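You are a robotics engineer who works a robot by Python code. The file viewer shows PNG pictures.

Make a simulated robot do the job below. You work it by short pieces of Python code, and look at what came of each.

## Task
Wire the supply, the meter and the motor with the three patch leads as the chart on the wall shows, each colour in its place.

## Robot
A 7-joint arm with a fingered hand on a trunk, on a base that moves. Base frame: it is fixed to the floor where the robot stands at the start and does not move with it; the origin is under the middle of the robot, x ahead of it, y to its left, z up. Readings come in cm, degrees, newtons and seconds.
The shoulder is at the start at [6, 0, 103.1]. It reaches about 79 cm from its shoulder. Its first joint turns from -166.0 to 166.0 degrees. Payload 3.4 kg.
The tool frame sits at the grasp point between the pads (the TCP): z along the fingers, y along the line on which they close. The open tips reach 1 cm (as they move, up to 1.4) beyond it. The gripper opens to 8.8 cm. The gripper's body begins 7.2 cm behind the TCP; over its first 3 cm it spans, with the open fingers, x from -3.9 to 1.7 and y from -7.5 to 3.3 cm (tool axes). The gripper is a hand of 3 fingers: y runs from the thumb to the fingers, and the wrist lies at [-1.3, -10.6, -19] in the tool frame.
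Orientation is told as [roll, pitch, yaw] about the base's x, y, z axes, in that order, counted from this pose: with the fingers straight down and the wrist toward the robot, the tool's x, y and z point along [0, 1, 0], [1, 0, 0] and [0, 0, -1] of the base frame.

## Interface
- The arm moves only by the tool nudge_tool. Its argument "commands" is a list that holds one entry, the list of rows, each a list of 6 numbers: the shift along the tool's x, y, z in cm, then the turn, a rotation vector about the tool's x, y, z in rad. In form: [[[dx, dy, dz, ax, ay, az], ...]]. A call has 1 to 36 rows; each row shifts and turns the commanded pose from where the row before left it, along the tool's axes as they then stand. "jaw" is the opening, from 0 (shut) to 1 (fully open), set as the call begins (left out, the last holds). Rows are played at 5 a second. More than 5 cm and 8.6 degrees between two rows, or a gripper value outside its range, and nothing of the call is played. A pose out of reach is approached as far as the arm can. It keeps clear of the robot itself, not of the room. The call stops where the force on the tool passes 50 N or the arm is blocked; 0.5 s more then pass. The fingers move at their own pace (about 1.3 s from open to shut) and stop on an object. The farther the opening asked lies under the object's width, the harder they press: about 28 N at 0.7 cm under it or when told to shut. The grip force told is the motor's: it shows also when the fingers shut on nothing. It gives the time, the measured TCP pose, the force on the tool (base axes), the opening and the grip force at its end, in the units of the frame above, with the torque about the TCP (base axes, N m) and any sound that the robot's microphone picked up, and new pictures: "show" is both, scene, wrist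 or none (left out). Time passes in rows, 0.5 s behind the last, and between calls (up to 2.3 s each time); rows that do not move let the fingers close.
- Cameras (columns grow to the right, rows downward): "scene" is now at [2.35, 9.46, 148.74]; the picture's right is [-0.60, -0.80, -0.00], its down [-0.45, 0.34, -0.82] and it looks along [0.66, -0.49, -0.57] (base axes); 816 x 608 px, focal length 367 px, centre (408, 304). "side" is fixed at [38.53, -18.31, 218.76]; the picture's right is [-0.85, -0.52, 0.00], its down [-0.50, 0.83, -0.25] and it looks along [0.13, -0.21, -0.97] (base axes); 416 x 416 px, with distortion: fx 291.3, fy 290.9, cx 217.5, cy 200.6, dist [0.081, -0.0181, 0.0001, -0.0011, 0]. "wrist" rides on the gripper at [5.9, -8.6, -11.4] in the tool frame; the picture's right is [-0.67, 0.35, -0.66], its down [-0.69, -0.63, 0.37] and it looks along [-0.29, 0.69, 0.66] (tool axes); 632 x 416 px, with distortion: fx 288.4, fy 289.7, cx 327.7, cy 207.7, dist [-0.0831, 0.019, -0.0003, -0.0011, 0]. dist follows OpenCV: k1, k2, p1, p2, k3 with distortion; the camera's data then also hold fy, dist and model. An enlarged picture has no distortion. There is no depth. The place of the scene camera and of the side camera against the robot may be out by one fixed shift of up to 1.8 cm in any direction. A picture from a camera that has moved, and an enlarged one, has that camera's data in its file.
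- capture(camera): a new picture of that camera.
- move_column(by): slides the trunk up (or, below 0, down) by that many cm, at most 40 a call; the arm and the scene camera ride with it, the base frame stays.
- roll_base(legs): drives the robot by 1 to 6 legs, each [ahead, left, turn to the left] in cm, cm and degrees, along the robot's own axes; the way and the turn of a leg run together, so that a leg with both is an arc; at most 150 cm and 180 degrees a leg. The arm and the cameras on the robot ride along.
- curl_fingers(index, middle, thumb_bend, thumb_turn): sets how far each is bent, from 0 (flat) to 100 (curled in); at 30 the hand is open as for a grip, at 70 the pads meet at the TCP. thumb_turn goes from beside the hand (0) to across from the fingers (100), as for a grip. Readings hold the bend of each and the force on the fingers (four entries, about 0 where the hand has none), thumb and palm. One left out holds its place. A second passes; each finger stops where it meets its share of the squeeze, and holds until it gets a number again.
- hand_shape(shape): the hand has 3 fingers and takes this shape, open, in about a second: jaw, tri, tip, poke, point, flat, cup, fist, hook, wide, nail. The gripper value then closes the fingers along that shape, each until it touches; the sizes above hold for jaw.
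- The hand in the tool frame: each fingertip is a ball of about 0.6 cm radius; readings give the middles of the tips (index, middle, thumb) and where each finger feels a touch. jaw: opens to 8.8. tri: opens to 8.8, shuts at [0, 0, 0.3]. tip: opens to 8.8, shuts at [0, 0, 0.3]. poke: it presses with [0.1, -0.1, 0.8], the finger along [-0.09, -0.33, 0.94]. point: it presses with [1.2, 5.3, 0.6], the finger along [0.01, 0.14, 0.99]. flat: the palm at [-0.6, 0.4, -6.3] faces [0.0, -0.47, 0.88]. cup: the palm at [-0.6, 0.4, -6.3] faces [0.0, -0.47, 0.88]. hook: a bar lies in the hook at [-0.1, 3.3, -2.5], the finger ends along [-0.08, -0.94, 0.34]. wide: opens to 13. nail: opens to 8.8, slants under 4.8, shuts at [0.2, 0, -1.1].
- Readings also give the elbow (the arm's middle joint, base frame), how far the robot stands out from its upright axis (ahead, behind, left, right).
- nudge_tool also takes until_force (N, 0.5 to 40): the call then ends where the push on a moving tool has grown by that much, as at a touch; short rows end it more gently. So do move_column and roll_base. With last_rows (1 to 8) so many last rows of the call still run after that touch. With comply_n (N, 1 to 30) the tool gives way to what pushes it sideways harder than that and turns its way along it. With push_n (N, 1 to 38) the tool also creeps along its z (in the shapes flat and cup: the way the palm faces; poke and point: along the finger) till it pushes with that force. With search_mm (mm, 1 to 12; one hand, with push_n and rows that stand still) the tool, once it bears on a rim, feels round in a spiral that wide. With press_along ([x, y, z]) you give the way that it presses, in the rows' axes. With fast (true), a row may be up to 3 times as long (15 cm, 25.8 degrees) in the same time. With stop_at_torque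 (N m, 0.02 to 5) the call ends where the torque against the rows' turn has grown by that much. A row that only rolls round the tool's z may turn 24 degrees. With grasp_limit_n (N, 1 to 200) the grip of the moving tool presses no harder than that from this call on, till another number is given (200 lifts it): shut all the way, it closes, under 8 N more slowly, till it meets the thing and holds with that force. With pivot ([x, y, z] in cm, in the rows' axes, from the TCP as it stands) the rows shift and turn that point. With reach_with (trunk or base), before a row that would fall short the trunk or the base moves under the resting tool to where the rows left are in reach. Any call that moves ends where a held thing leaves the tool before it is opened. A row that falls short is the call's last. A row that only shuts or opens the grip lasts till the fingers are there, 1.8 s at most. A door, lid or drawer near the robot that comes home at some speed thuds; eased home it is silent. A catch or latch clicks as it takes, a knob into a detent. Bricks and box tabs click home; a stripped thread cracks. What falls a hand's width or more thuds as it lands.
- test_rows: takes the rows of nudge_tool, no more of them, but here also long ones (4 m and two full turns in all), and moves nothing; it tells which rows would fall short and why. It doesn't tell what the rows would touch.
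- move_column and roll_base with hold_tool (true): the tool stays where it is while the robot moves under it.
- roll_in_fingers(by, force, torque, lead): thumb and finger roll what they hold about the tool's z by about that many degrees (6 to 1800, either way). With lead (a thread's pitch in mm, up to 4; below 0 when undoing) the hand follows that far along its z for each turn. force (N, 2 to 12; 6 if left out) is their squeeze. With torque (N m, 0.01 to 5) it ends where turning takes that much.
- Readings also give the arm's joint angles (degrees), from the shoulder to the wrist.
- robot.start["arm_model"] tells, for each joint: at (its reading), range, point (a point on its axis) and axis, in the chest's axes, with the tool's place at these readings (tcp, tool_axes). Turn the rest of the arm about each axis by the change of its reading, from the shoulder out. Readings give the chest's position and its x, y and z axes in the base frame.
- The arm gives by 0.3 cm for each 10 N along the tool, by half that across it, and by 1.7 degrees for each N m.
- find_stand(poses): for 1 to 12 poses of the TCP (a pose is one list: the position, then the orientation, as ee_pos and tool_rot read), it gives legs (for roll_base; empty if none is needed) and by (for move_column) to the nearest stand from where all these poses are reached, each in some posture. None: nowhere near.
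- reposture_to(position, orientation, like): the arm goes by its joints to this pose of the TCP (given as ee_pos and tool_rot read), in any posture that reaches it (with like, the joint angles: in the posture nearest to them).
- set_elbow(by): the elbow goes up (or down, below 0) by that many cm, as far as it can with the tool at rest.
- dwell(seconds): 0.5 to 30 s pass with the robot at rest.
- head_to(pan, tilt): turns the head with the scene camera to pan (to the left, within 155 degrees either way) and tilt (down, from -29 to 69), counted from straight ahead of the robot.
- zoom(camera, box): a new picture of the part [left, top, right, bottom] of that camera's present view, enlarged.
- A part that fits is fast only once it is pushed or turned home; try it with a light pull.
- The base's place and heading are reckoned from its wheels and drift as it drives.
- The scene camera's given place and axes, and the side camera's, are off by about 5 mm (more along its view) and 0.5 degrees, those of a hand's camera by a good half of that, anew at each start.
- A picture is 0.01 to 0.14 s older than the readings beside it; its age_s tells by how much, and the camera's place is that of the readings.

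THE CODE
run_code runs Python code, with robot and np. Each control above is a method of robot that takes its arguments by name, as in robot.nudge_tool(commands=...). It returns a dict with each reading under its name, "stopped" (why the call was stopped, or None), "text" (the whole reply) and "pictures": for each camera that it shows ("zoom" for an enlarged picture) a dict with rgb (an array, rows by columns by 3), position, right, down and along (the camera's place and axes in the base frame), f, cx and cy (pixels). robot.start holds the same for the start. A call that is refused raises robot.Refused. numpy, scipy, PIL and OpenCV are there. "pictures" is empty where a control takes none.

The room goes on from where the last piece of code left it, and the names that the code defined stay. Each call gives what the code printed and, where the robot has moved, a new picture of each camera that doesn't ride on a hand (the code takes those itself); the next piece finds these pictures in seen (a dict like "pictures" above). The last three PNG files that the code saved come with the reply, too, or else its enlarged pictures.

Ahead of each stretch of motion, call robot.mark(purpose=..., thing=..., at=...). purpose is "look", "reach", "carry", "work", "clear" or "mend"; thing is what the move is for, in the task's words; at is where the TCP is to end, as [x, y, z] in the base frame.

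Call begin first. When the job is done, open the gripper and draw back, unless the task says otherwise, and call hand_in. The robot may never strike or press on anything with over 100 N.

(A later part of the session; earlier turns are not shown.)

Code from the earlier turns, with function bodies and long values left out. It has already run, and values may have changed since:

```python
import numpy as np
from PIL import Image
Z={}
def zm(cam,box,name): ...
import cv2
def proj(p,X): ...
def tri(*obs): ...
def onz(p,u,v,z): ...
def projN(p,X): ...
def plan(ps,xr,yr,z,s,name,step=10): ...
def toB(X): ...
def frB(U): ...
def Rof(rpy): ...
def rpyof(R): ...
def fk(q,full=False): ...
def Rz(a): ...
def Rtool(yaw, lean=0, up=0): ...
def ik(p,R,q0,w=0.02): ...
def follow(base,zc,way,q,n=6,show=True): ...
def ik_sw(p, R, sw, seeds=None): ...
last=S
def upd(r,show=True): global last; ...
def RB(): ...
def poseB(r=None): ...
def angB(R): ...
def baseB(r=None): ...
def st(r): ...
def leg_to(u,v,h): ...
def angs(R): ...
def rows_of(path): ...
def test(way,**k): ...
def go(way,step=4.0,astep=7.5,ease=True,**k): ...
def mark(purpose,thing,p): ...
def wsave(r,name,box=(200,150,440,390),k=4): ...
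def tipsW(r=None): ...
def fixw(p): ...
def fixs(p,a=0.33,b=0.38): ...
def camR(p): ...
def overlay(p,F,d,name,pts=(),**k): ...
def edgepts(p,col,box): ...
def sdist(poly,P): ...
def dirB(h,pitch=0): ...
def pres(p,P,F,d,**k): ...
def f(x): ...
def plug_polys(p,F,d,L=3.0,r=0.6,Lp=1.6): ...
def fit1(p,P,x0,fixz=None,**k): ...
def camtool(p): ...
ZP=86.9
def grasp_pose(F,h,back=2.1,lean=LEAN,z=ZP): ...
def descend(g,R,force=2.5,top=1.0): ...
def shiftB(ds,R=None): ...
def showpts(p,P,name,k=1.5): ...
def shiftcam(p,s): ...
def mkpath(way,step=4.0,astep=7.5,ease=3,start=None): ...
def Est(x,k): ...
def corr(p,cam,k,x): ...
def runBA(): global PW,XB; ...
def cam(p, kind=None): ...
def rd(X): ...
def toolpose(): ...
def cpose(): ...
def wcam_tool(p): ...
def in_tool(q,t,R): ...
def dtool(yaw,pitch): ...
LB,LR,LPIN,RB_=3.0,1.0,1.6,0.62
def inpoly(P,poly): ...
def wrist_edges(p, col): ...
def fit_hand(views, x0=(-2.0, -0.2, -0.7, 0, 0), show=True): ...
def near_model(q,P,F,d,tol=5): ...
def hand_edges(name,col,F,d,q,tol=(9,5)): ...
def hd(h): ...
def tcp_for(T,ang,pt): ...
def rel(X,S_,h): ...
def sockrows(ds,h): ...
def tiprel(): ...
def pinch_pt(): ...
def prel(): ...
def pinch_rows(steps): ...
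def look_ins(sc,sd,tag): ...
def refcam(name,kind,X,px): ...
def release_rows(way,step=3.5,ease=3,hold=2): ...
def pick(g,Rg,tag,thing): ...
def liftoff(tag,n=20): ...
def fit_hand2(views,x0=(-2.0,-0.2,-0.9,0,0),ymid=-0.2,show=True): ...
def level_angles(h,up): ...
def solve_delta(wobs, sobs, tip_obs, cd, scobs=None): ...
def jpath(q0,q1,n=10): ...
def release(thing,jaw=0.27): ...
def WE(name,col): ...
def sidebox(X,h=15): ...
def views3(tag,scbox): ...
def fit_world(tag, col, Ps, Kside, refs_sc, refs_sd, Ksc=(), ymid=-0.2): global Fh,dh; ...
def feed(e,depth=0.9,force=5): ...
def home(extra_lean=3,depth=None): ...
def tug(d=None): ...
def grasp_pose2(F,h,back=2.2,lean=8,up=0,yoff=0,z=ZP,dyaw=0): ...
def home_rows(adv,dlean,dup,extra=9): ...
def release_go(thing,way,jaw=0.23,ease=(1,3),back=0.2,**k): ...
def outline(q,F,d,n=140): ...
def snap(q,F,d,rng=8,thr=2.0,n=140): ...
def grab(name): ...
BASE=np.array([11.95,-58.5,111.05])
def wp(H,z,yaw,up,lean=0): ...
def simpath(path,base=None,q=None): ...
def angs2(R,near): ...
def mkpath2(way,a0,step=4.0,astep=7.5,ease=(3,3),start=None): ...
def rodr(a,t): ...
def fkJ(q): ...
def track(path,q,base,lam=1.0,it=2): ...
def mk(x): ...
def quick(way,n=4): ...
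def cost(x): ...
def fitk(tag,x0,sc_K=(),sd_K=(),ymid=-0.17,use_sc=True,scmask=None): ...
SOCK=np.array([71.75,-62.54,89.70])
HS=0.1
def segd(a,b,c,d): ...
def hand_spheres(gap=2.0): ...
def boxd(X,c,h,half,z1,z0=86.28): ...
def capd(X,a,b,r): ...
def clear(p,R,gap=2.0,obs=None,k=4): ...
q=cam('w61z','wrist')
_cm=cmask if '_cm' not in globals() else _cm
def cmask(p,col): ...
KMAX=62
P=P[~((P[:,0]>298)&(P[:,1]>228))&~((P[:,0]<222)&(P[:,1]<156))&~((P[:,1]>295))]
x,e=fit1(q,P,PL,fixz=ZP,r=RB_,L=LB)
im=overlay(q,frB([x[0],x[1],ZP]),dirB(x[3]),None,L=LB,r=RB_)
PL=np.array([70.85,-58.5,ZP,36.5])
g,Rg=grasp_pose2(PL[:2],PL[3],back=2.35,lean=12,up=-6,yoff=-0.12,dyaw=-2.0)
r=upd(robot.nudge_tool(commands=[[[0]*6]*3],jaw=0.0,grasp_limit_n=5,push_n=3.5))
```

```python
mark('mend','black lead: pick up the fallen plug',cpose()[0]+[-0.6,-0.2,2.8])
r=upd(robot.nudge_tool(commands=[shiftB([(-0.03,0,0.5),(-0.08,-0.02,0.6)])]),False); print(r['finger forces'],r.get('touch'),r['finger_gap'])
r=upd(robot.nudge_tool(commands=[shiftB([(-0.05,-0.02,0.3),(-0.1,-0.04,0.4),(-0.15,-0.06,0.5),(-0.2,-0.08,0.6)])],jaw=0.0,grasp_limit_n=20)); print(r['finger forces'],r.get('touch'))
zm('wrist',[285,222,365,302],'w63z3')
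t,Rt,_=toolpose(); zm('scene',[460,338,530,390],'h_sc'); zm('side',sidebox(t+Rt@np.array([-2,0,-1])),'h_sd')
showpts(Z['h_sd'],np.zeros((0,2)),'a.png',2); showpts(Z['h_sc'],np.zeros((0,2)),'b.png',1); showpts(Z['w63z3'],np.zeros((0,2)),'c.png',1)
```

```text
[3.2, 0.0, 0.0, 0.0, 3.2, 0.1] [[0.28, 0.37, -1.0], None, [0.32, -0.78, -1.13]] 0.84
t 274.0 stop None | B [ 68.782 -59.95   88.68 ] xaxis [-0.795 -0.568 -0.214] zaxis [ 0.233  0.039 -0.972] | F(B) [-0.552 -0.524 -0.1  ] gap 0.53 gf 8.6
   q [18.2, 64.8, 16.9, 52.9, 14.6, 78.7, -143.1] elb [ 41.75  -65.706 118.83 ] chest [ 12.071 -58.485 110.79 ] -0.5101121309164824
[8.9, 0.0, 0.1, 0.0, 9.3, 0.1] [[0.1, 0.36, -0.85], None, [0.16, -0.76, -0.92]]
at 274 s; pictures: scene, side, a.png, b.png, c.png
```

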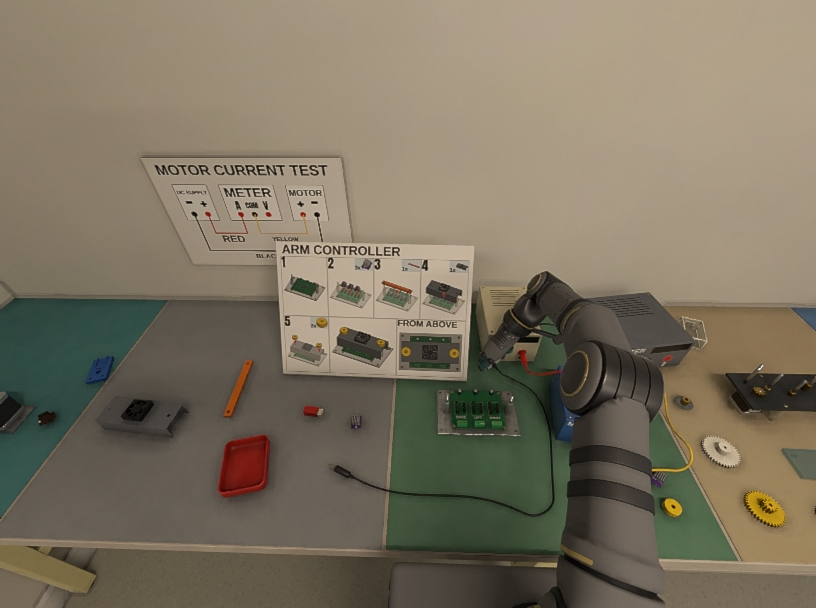

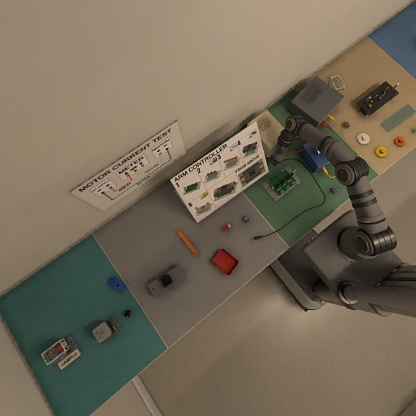

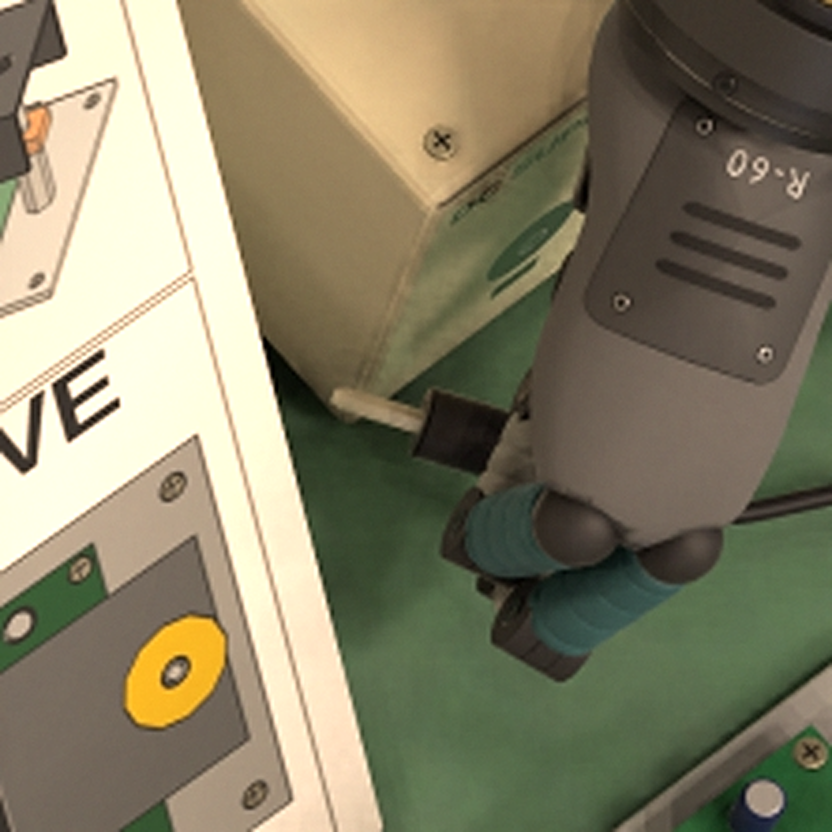

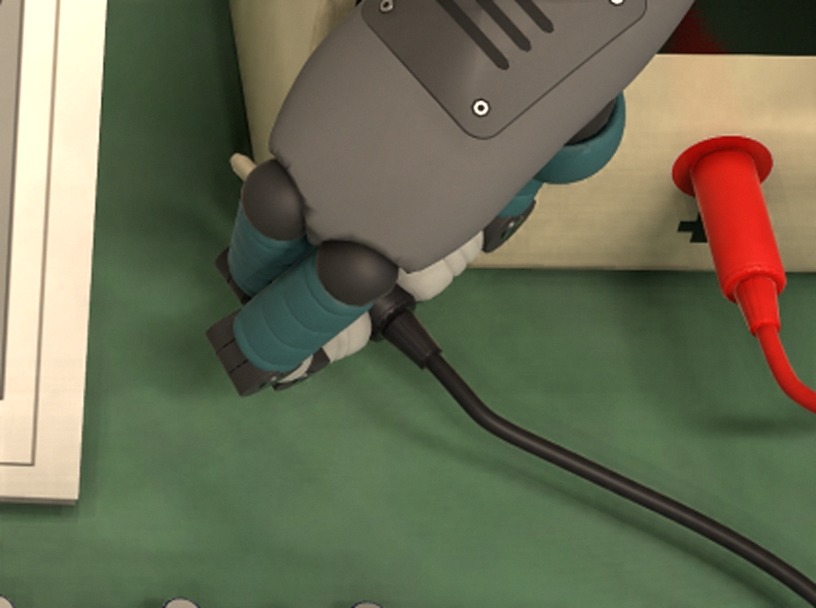

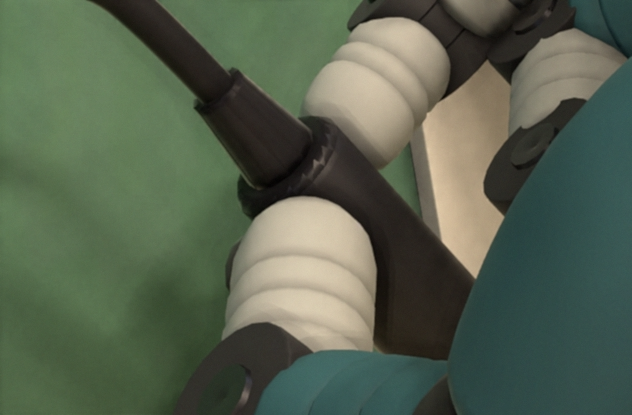

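```python
TP=(t,Rt)
def WK(tag):
    P=edgepts(Z[tag],'k',(140,25,632,400)); return P
qw=wcam_tool(Z['w63z3']); qs=in_tool(cam('h_sc','scene'),t,Rt); qd=in_tool(refcam('h_sd','side',frB(np.array([72.60,-59.915,95.65])),(220.5,71.5)),t,Rt)
Pw=np.array([(196,110),(215,141),(234,171),(240,70),(270,95),(295,116),(312,116),(330,119),(385,178),(420,215),(465,268),(238,185),(240,202),(248,214)],float)
Fh,dh=fit_hand2([(qw,Pw,[(-4.0,217,89)],0.02),(qs,None,[(1.6,233,156),(-4.0,431,358)],0.12),(qd,None,[(1.6,165.5,199),(0,212,211)],0.12)],x0=(-2.2,-0.2,-0.6,0,-8),ymid=-0.2)
print(pinch_pt())
A=level_angles(HS,-12); print(A)
```

```text
front [-2.164 -0.142 -0.696] yaw,pitch [ 1.186 -6.894] tip [-3.752 -0.109 -0.504] offs [ 0.001  0.002 -0.023  0.009  0.062  0.065] sd [0.034 0.046 0.057 0.33  0.438] cost 7.434997087572959
[ 0.1   -0.189 -0.97 ]
(np.float64(88.89656054465381), np.float64(7.14609334566066), -12)
at 274 s; pictures: fit.png
```

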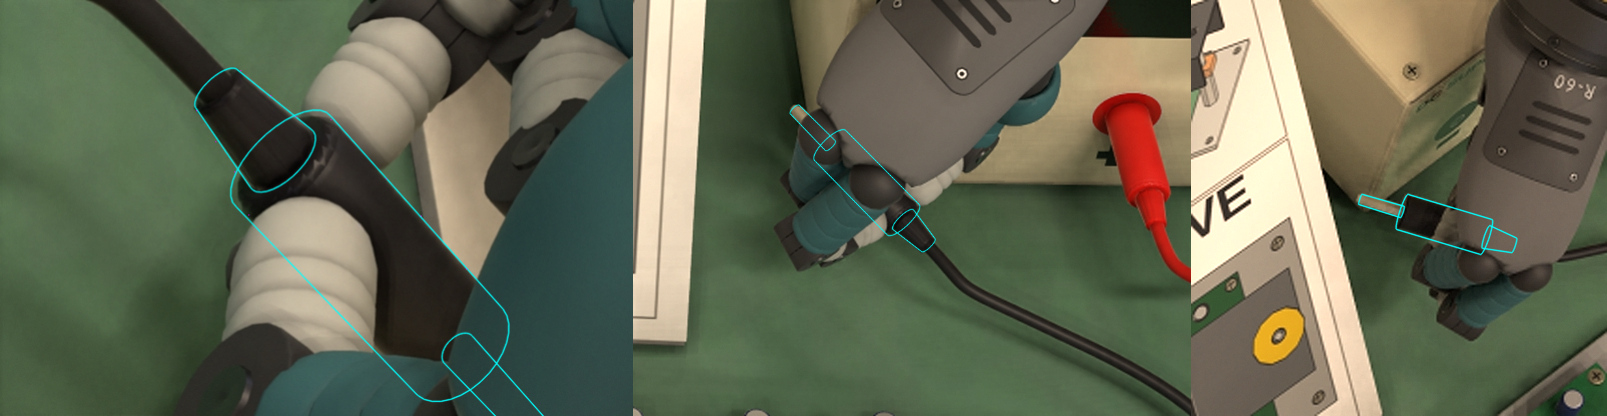

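```python
tipT=Fh+LPIN*dh; p,R=cpose(); tip0=p+R@tipT; print('tip now',tip0)
gI=tcp_for(SOCK-0.9*hd(HS),A,tipT)
a1=(115,10.5,-7.5); a2=(100,8.5,-10)
way=[(tcp_for((70.7,-58.9,89.7),a1,tipT),a1),(tcp_for((70.6,-61,89.7),a2,tipT),a2),(gI,A)]
path=mkpath(way,step=1.2,astep=5.5,ease=(2,2.5))
for pp,RR in path: print(pp.round(1),(pp+RR@tipT).round(1),clear(pp,RR,gap=0.6,k=2))
print(clear(gI+[2.7,0,0],Rtool(*A),gap=0.6),clear(gI+[2.5,0,0],Rtool(*A),gap=2.0))
mark('carry','black lead plug to supply −',gI)
r=upd(robot.nudge_tool(commands=[rows_of(path)])); print(r['finger forces'],r.get('touch'))
views3('w64z3',[470,335,540,387])
showpts(Z['w64z3'],np.zeros((0,2)),'c.png',1)
```

```text
tip now [ 71.682 -57.88   90.005]
[ 68.8 -59.9  88.7] [ 71.7 -57.9  90. ] [('thenar', 'supply', 1.05), ('thumb', 'supply', 1.1)]
[ 68.3 -60.   88.6] [ 71.4 -58.1  89.9] [('thenar', 'supply', 1.58), ('thumb', 'supply', 1.63)]
[ 67.7 -60.3  88.5] [ 70.8 -58.6  89.7] [('middle', 'stand', 2.48), ('thenar', 'supply', 2.52)]
[ 67.4 -60.6  88.5] [ 70.7 -59.2  89.7] [('index', 'board', 2.58), ('middle', 'stand', 2.71)]
[ 67.2 -61.   88.6] [ 70.6 -59.8  89.7] [('index', 'board', 2.67), ('middle', 'stand', 2.99)]
[ 67.1 -61.4  88.6] [ 70.6 -60.5  89.7] [('thumb', 'redplug', 2.75), ('index', 'board', 2.85)]
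[ 67.  -61.8  88.7] [ 70.6 -61.1  89.7] [('thumb', 'redplug', 2.53), ('thumb', 'redcable', 2.64)]
[ 67.1 -62.1  88.7] [ 70.7 -61.8  89.7] [('thumb', 'redplug', 2.33), ('thumb', 'redcable', 2.36)]
[ 67.1 -62.4  88.7] [ 70.8 -62.3  89.7] [('thumb', 'redcable', 2.15), ('thumb', 'redplug', 2.18)]
[ 67.2 -62.6  88.7] [ 70.9 -62.5  89.7] [('thumb', 'redcable', 2.05), ('thumb', 'redplug', 2.11)]
[('middle', 'supply', 0.33), ('palm', 'supply', 0.66), ('thenar', 'supply', 1.47), ('thumb', 'redplug', 1.52)] [('middle', 'supply', 0.52), ('palm', 'supply', 0.86), ('thumb', 'redplug', 0.94), ('thumb', 'redcable', 1.33)]
t 276.3 stop None | B [ 67.089 -62.464  88.76 ] xaxis [-0.992 -0.01  -0.122] zaxis [ 0.122 -0.217 -0.969] | F(B) [-0.657 -0.243 -0.1  ] gap 0.52 gf 9.1
   q [18.8, 49.7, 11.0, 77.4, 21.2, 54.3, -116.9] elb [ 39.316 -65.093 125.31 ] chest [ 12.068 -58.475 110.79 ] -0.5101121309164824
[8.8, 0.0, 0.0, 0.0, 8.9, 0.1] [[0.15, 0.36, -0.86], None, [0.13, -0.81, -1.01]]
tip rel [-0.923  0.126  0.011]
at 276 s; pictures: scene, side, a.png, b.png, c.png
```

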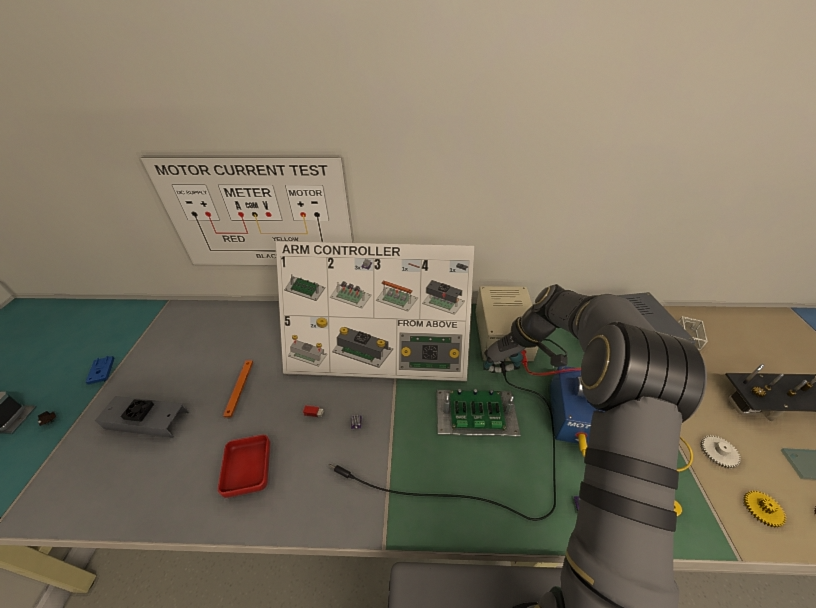

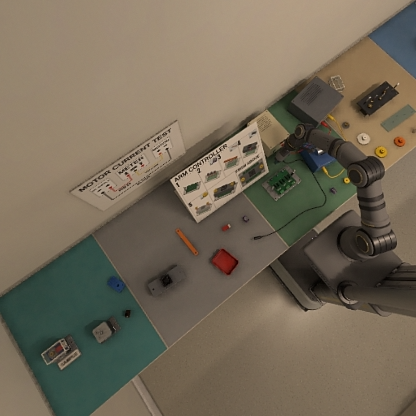

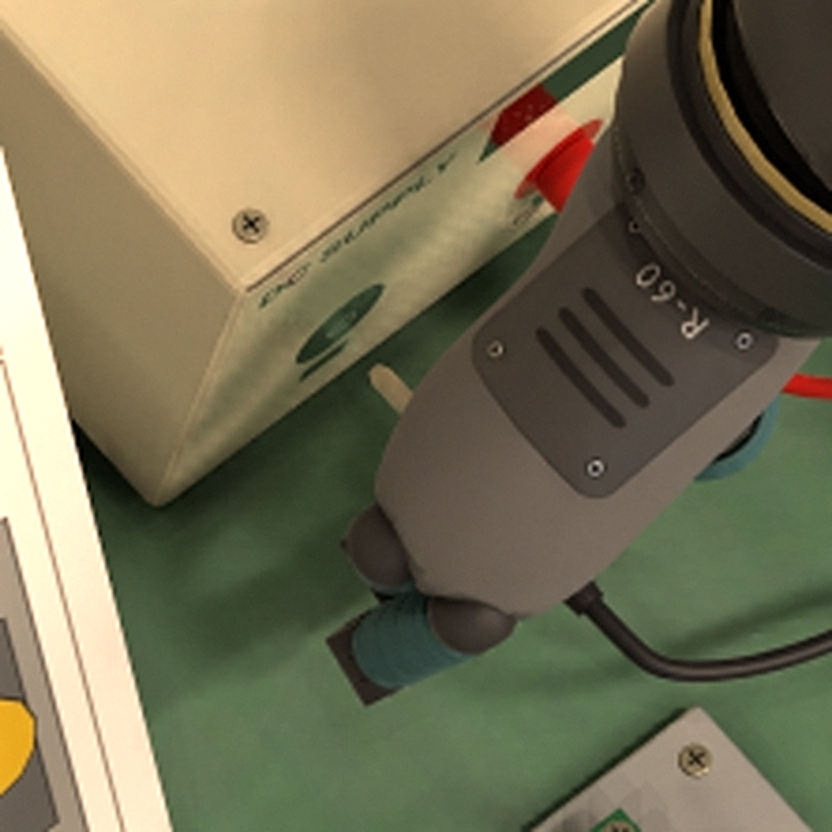

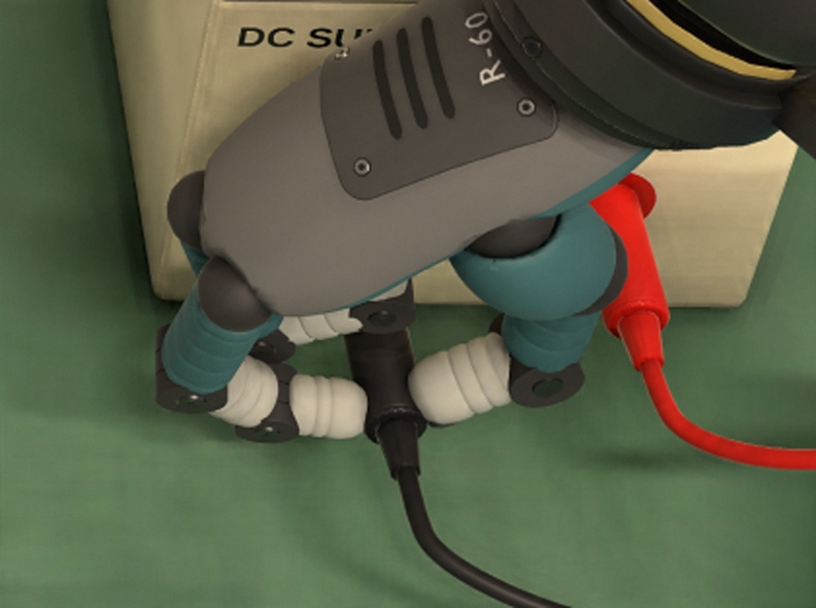

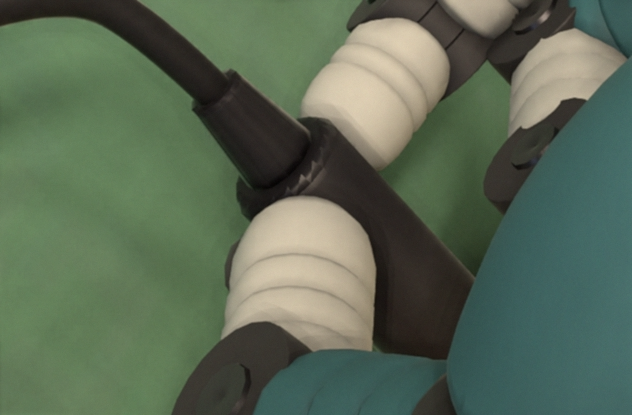

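```python
q=refcam('sup_sc11','scene',frB(SOCK),(309,376)); rr=toB(onz(q,566,519,89.7)); print(rel(rr,SOCK,HS))
Pw=np.array([(194,110),(213,141),(233,172),(240,70),(270,95),(295,116),(312,117),(330,120),(385,179),(420,216),(465,268),(238,185),(240,202),(248,214)],float)
Ps=np.array([(346,340),(352,362),(358,380),(411,338),(414,360),(366,428),(372,439),(425,420),(423,432),(386,459),(391,474),(419,452),(420,469)],float)
e=fit_world('w64z3',Pw,Ps,[(1.6,188,183),(-4.0,295,301.5)],[(rr,(648,365))],[(SOCK,(170.5,162))],Ksc=[(-4.0,405.5,474)],ymid=-0.2)
```

```text
[-4.022 -4.959  0.   ]
scene anchor shifts [[-0.01, 0.0, -0.01]]
side anchor shifts [[-0.01, 0.07, -0.03]]
in hand [-2.228 -0.182 -0.731] [ 0.493 -6.532] shift [-0.079 -0.039 -0.029] cost 16.42130202447775
TIP REL (cameras) [-0.943  0.04   0.046] (robot) [-0.864  0.079  0.075] dir [ 1.    -0.008  0.009]
at 276 s; pictures: fit.png
```

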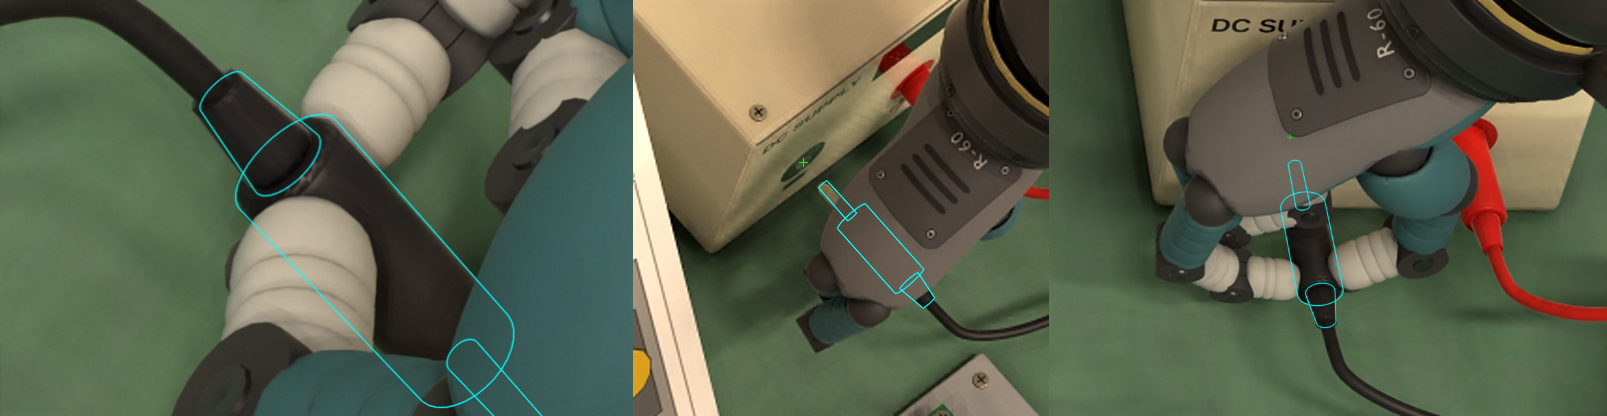

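```python
mark('work','black lead plug into supply −',cpose()[0]+2.6*hd(HS))
r=feed(np.array([-0.92,0.06,0.05]),depth=1.0,force=5)
zm('wrist',[285,222,365,302],'w65z3'); zm('scene',[470,335,540,387],'h_sc')
t,Rt,_=toolpose(); zm('side',sidebox(t+Rt@Fh),'h_sd')
showpts(Z['h_sd'],np.zeros((0,2)),'a.png',2); showpts(Z['h_sc'],np.zeros((0,2)),'b.png',1); showpts(Z['w65z3'],np.zeros((0,2)),'c.png',1)
```

```text
t 278.9 stop None | B [ 68.861 -62.555  88.75 ] xaxis [-0.992 -0.012 -0.124] zaxis [ 0.124 -0.217 -0.968] | F(B) [-2.39  -0.458 -0.4  ] gap 0.56 gf 19.9
   q [17.6, 53.6, 10.6, 70.1, 20.3, 57.2, -115.2] elb [ 40.075 -65.27  123.41 ] chest [ 12.039 -58.486 110.79 ] -0.5101121309164824
tip rel [ 0.83  -0.097  0.01 ] F [-2.39  -0.453 -0.4  ] [17.2, 0.0, 0.1, 0.0, 17.7, 0.0] [[0.11, 0.39, -0.68], None, [0.22, -0.8, -0.9]]
at 279 s; pictures: scene, side, a.png, b.png, c.png
```

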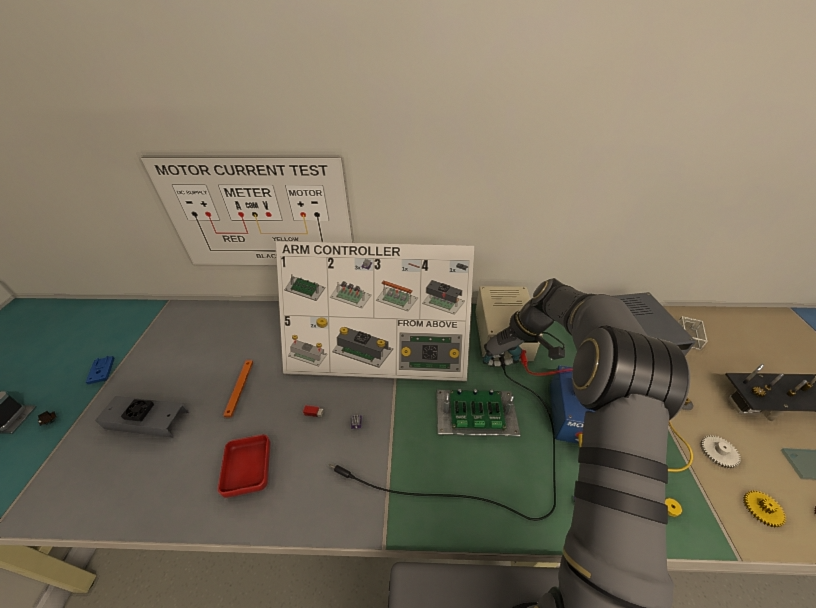

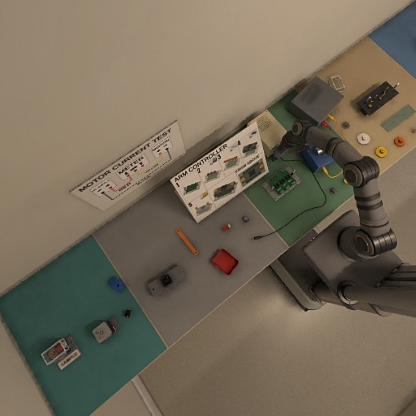

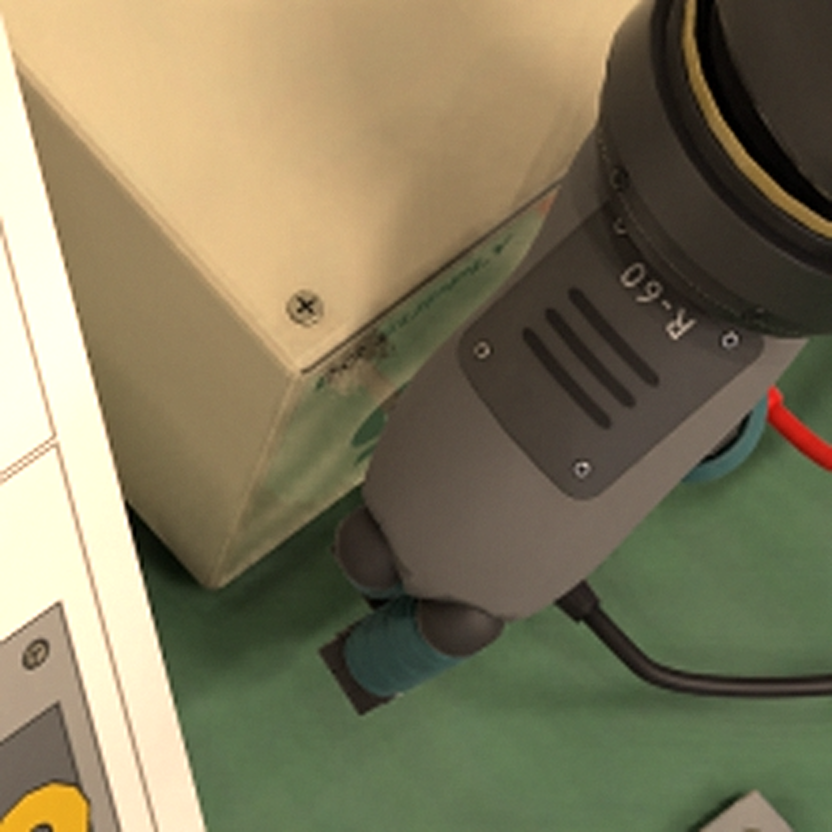

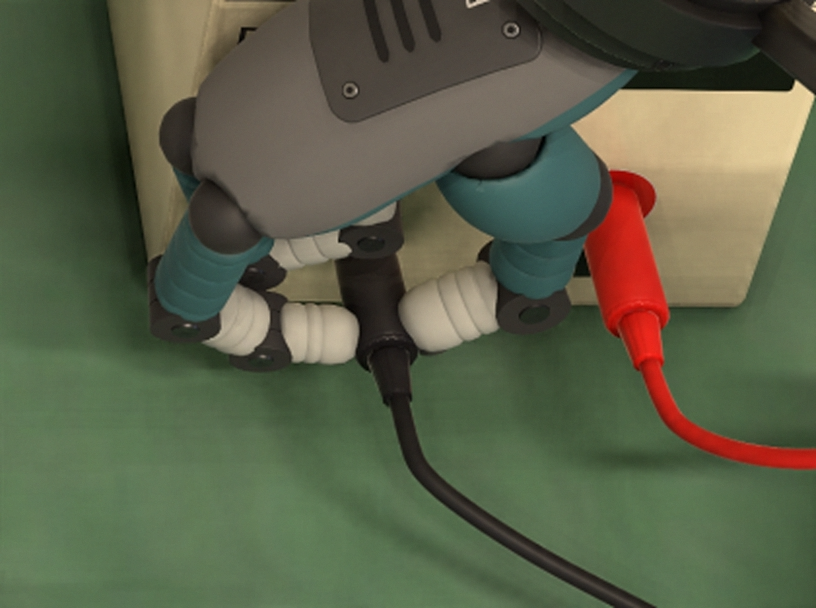

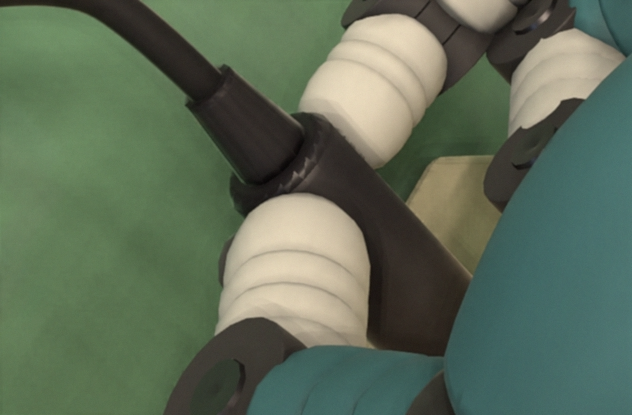

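```python
mark('work','black lead plug into supply −',cpose()[0]+1.0*hd(HS))
rows=sockrows([(0.26,0.03,0),(0.26,0.02,0),(0.26,0,0)]+[(0.12,0,0)]*9,HS)
r=upd(robot.nudge_tool(commands=[rows],until_force=12))
print('tip rel',tiprel(),'pinch',prel(),'F',Rz(-HS)@toB(r['force']),r['finger forces'],r.get('touch'),r.get('sound'))
zm('wrist',[285,222,365,302],'w66z3'); zm('scene',[470,335,540,387],'h_sc')
t,Rt,_=toolpose(); zm('side',sidebox(t+Rt@Fh),'h_sd')
showpts(Z['h_sd'],np.zeros((0,2)),'a.png',2); showpts(Z['h_sc'],np.zeros((0,2)),'b.png',1); showpts(Z['w66z3'],np.zeros((0,2)),'c.png',1)
```

```text
t 281.5 stop stopped in row 11: the force on the tool changed by as much as was asked; the commanded pose now lies on the row's line, as far along as the tool got | B [ 69.889 -62.569  88.62 ] xaxis [-0.993 -0.016 -0.121] zaxis [ 0.121 -0.214 -0.969] | F(B) [-4.442  1.342  0.3  ] gap 0.54 gf 19.8
   q [16.8, 56.5, 10.4, 65.0, 19.6, 59.4, -114.2] elb [ 40.656 -65.055 122.34 ] chest [ 12.01  -58.465 110.79 ] -0.5101121309164824
tip rel [ 1.95  -0.037 -0.038] pinch [-1.994 -0.031 -0.07 ] F [-4.439  1.35   0.3  ] [20.0, 0.0, 0.0, 0.0, 19.1, 0.0] [[0.09, 0.35, -0.71], None, [0.38, -0.77, -0.89]] None
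at 281 s; pictures: scene, side, a.png, b.png, c.png
```

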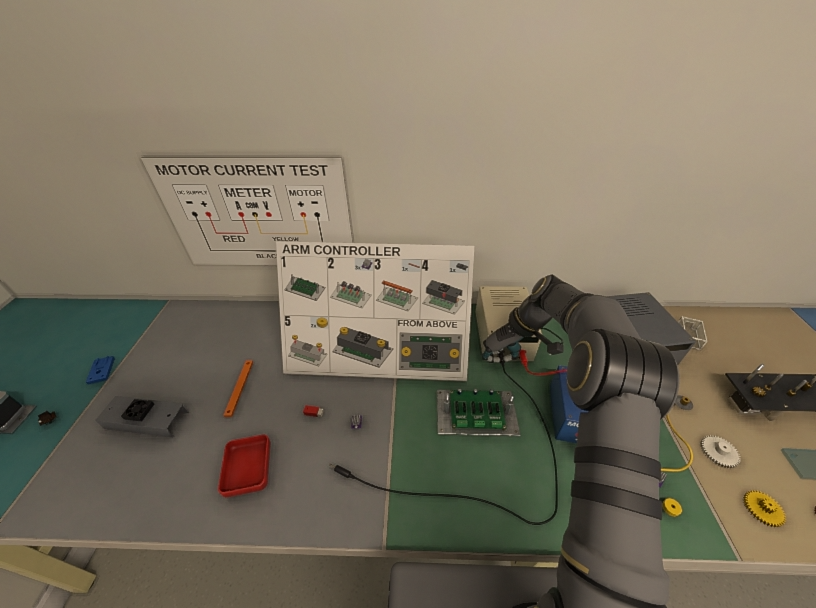

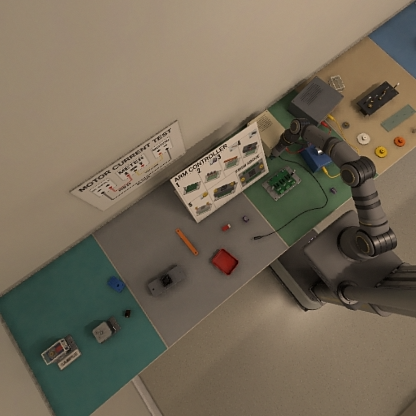

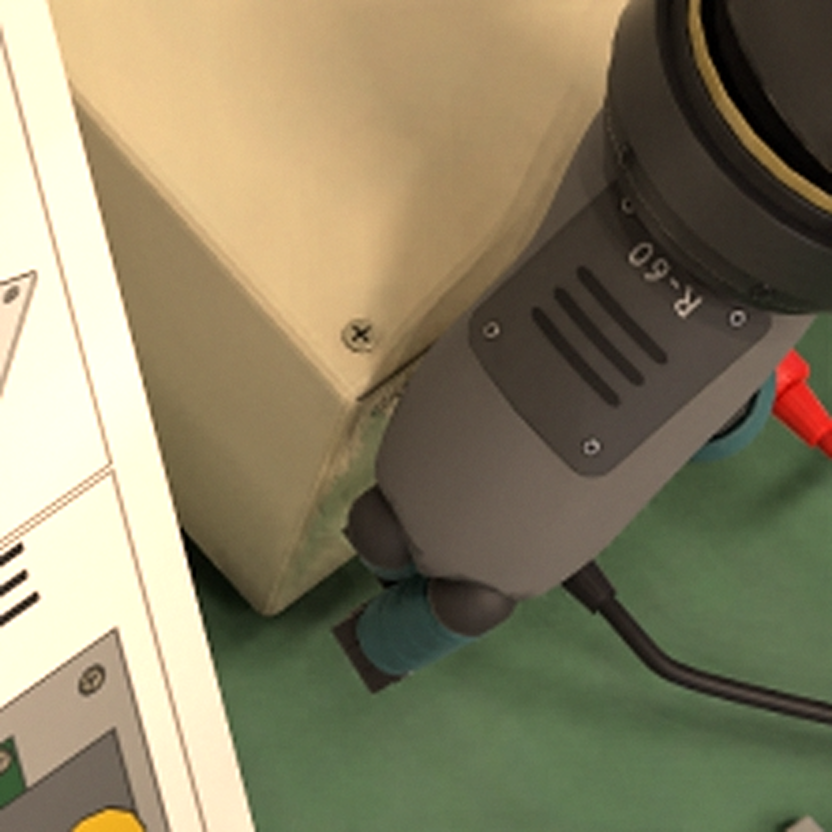

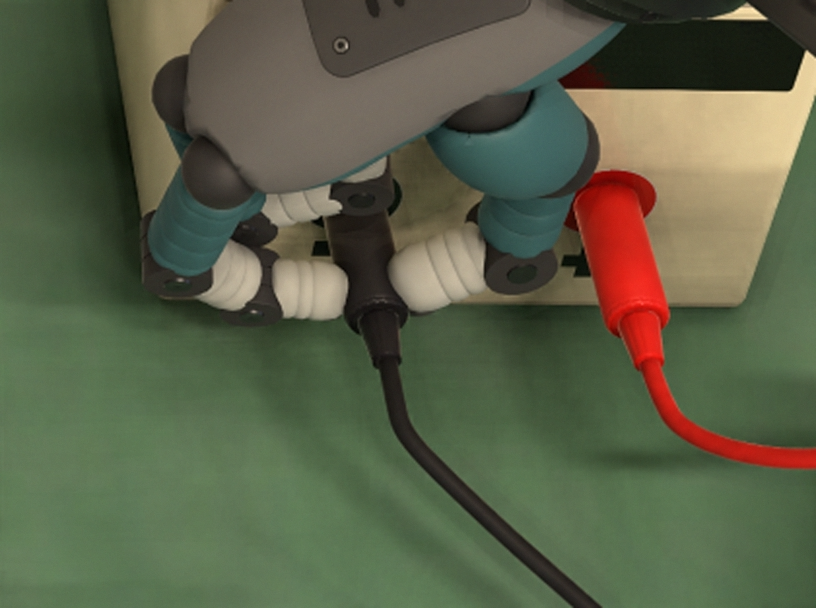

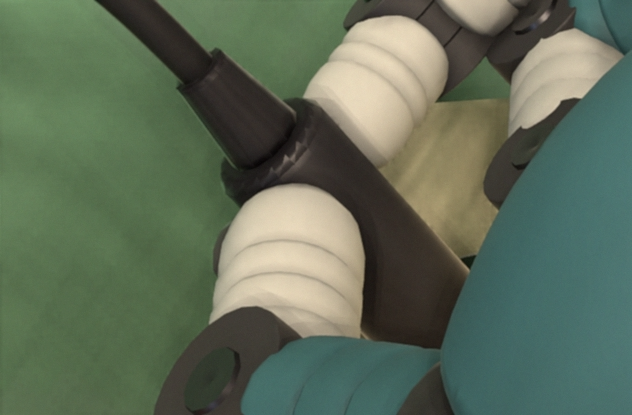

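```python
q=refcam('h_sc','scene',frB(rr),(648,365)); print('relief end',rel(toB(onz(q,386,364,89.7)),SOCK,HS))
mark('work','black lead plug in supply −, light pull',cpose()[0]-0.5*hd(HS))
tug(0.52)
zm('scene',[470,335,540,387],'h_sc'); showpts(Z['h_sc'],np.zeros((0,2)),'b.png',1)
zm('scene',[310,445,380,497],'b2_sc'); zm('side',[240,222,275,257],'b2_sd')
```

```text
relief end [-4.067  0.024  0.   ]
pull [4.795 0.667 0.19 ] pinch [-2.25  -0.25  -0.031]
at 282 s; pictures: scene, side, b.png, b2_sc.png, b2_sd.png
```

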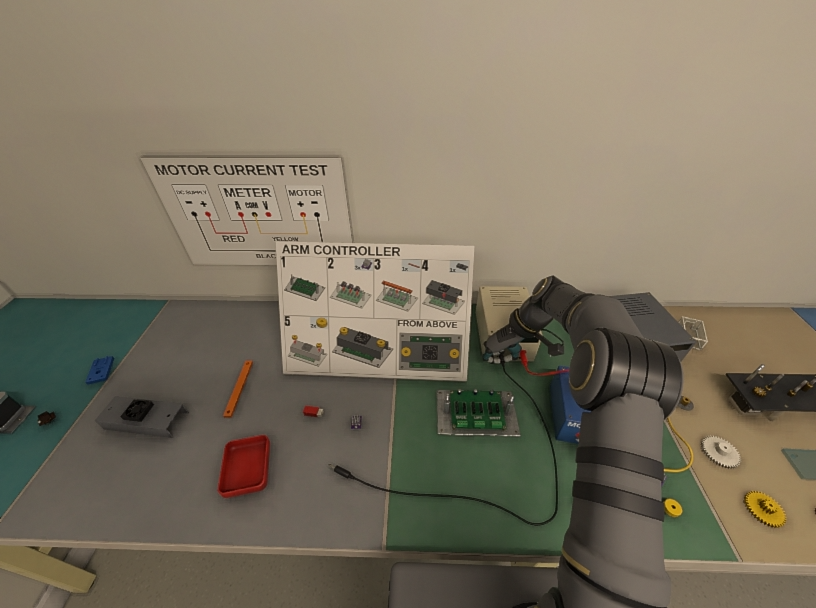

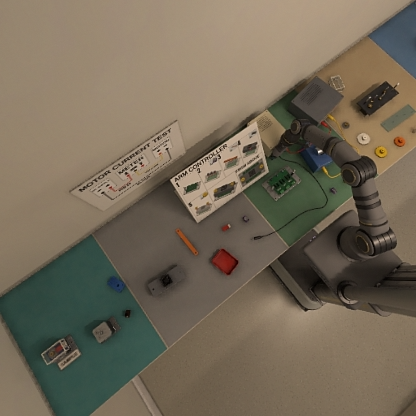

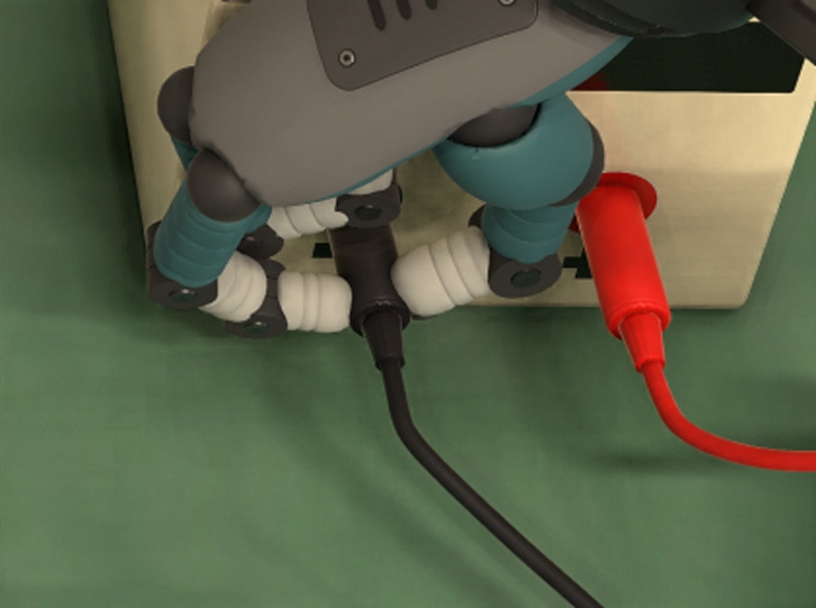

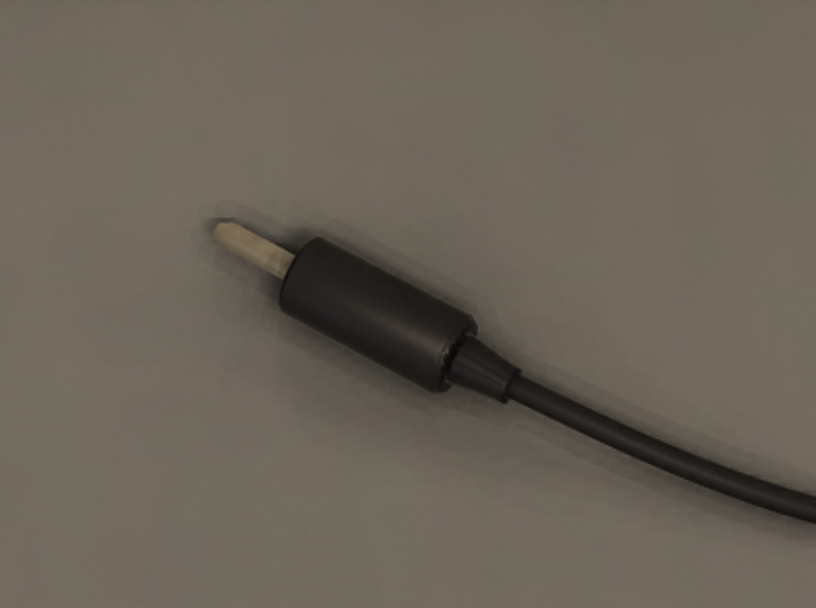

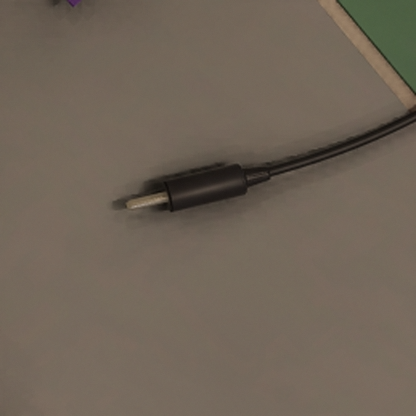

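```python
cs=cam('b2_sc','scene'); cd=cam('b2_sd','side'); K={}
for nm,a,b in [('tip',(214,226),(126,205)),('rel',(513,386),(269,173))]:
    K[nm]=toB(onz(cs,*a,ZP)); print(nm,K[nm],toB(onz(cd,*b,ZP)))
d=K['tip']-K['rel']; h=np.degrees(np.arctan2(d[1],d[0])); print(h,np.linalg.norm(d))
PL=np.r_[((K['tip']+K['rel'])/2+1.2*hd(h))[:2],ZP,h]; print(PL)
g,Rg=grasp_pose2(PL[:2],PL[3],back=2.1,lean=8,up=-4,yoff=-0.12); Ag=tuple(angs(Rg))
WAY=[((68.3,-62,97.5),(90,7,-11)),((61,-54,100.5),(108,7,-8)),((50,-37,97.5),(138,8,-5)),(g+[0,0,4],Ag)]
p,R=cpose(); q=follow(BASE[:2],BASE[2],[(p,angs(R))]+WAY+[(g,Ag)],np.array(last['joint angles']))
carry=[(g,Ag),((47.5,-34,93),(140,7,-3)),((48.5,-50,96),(108,6,-2)),((47.5,-66,94.5),(86,5,0)),((46.5,-76,92.3),(80,5,0)),((46.1,-78.7,88.7),(80,5,0)),((48.6,-79.1,88.7),(80,7,0))]
q=follow(BASE[:2],BASE[2],carry,q)
```

```text
tip [ 46.386 -26.923  86.9  ] [ 46.417 -27.12   86.9  ]
rel [ 43.976 -32.055  86.9  ] [ 43.979 -32.164  86.9  ]
64.84028058799066 5.669642808084418
[ 45.691 -28.403  86.9    64.84 ]
[ 69.724 -62.81   88.671] [ 89.162   7.158 -12.351] err 0.00 q [  18.   56.   10.   66.   20.   59. -115.] elb [ 41. -65. 123.] wr [ 69. -69. 109.]
[ 68.3 -62.   97.5] [ 90.   7. -11.] err 0.00 q [  19.   44.   11.   70.   21.   67. -112.] elb [ 38. -64. 127.] wr [ 67. -69. 118.]
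[ 61.  -54.  100.5] [108.   7.  -8.] err 0.00 q [  18.   30.   18.   89.   22.   68. -122.] elb [ 33. -62. 132.] wr [ 62. -62. 121.]
[ 50.  -37.   97.5] [138.   8.  -5.] err 0.00 q [   5.   27.   31.  104.   21.   62. -129.] elb [ 33. -58. 133.] wr [ 56. -44. 117.]
[ 44.88  -30.017  89.875] [154.84   8.    -4.  ] err 0.00 q [  -8.   41.   32.  101.   14.   55. -132.] elb [ 37. -54. 129.] wr [ 53. -35. 110.]
[ 44.88  -30.017  85.875] [154.84   8.    -4.  ] err 0.00 q [  -9.   47.   30.  100.   13.   50. -134.] elb [ 39. -53. 127.] wr [ 53. -35. 106.]
[ 44.88  -30.017  85.875] [154.84   8.    -4.  ] err 0.00 q [  -9.   47.   30.  100.   13.   50. -134.] elb [ 39. -53. 127.] wr [ 53. -35. 106.]
[ 47.5 -34.   93. ] [140.   7.  -3.] err 0.00 q [   0.   33.   31.  106.   21.   55. -129.] elb [ 35. -57. 131.] wr [ 54. -41. 113.]
[ 48.5 -50.   96. ] [108.   6.  -2.] err 0.00 q [  24.   14.   23.  124.   36.   56. -135.] elb [ 27. -61. 136.] wr [ 51. -60. 115.]
[ 47.5 -66.   94.5] [86.  5.  0.] err 0.00 q [  41.   17.    9.  123.   37.   61. -144.] elb [ 27. -65. 135.] wr [ 46. -77. 114.]
[ 46.5 -76.   92.3] [80.  5.  0.] err 0.00 q [  49.   28.    3.  111.   34.   66. -149.] elb [ 28. -70. 132.] wr [ 44. -86. 111.]
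[ 46.1 -78.7  88.7] [80.  5.  0.] err 0.00 q [  51.   36.    2.  106.   33.   65. -153.] elb [ 30. -73. 130.] wr [ 44. -89. 108.]
[ 48.6 -79.1  88.7] [80.  7.  0.] err 0.00 q [  50.   39.    3.  102.   34.   65. -152.] elb [ 30. -73. 129.] wr [ 46. -89. 108.]
at 282 s; pictures: none, as the robot has not moved
```

```python
p,R=cpose(); F=(Rz(-HS)@toB(last['force']))[0]
p1=p+max(0,F)/30*hd(HS)+[0,0.1,0]; up=np.array([0,0,1.])
path=[(p,R),(p1,R),(p1,R),(p1+0.9*up,R),(p1+2.7*up-0.35*hd(HS),R)]
mark('clear','black lead',path[-1][0])
r=upd(robot.nudge_tool(commands=[rows_of(path)],jaw=0.23,grasp_limit_n=5)); print(r['finger forces'])
mark('reach','black lead, second plug',g)
r=go(WAY,ease=(2,3),show='wrist'); wsave(r,'w67'); print(r['fingertips'],r['finger_gap'])
zm('wrist',[245,205,365,325],'w67z'); showpts(Z['w67z'],np.zeros((0,2)),'a.png',1)
zm('scene',[470,335,540,387],'sup_chk2'); showpts(Z['sup_chk2'],np.zeros((0,2)),'b.png',1)
```

```text
t 283.8 stop None | B [ 69.322 -62.65   91.19 ] xaxis [-0.993 -0.011 -0.121] zaxis [ 0.12  -0.215 -0.969] | F(B) [0.424 0.583 0.   ] gap 2.08 gf 0.0
   q [17.5, 51.8, 10.7, 68.2, 19.6, 60.7, -113.4] elb [ 39.777 -65.071 124.32 ] chest [ 11.982 -58.56  110.72 ] -0.5101121309164824
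[0.1, 0.0, 0.0, 0.0, 0.0, 0.0]
t 287.3 stop None | B [ 44.911 -29.863  89.86 ] xaxis [-0.414 -0.899 -0.141] zaxis [ 0.124  0.097 -0.987] | F(B) [ 0.538 -0.014  1.2  ] gap 2.06 gf 0.1
   q [-8.6, 40.9, 32.0, 100.5, 14.5, 55.1, -132.0] elb [ 36.854 -54.2   128.37 ] chest [ 11.931 -58.451 110.87 ] -0.5101121309164824
   rows 15 target [ 44.88  -30.017  89.875] ang [154.701   8.1    -4.1  ]
[[0.19, 1.7, -1.03], [-0.66, -0.35, -3.95], [0.13, -1.68, -1.12]] 2.06
at 287 s; pictures: scene, side, a.png, sup_chk2.png, b.png
```

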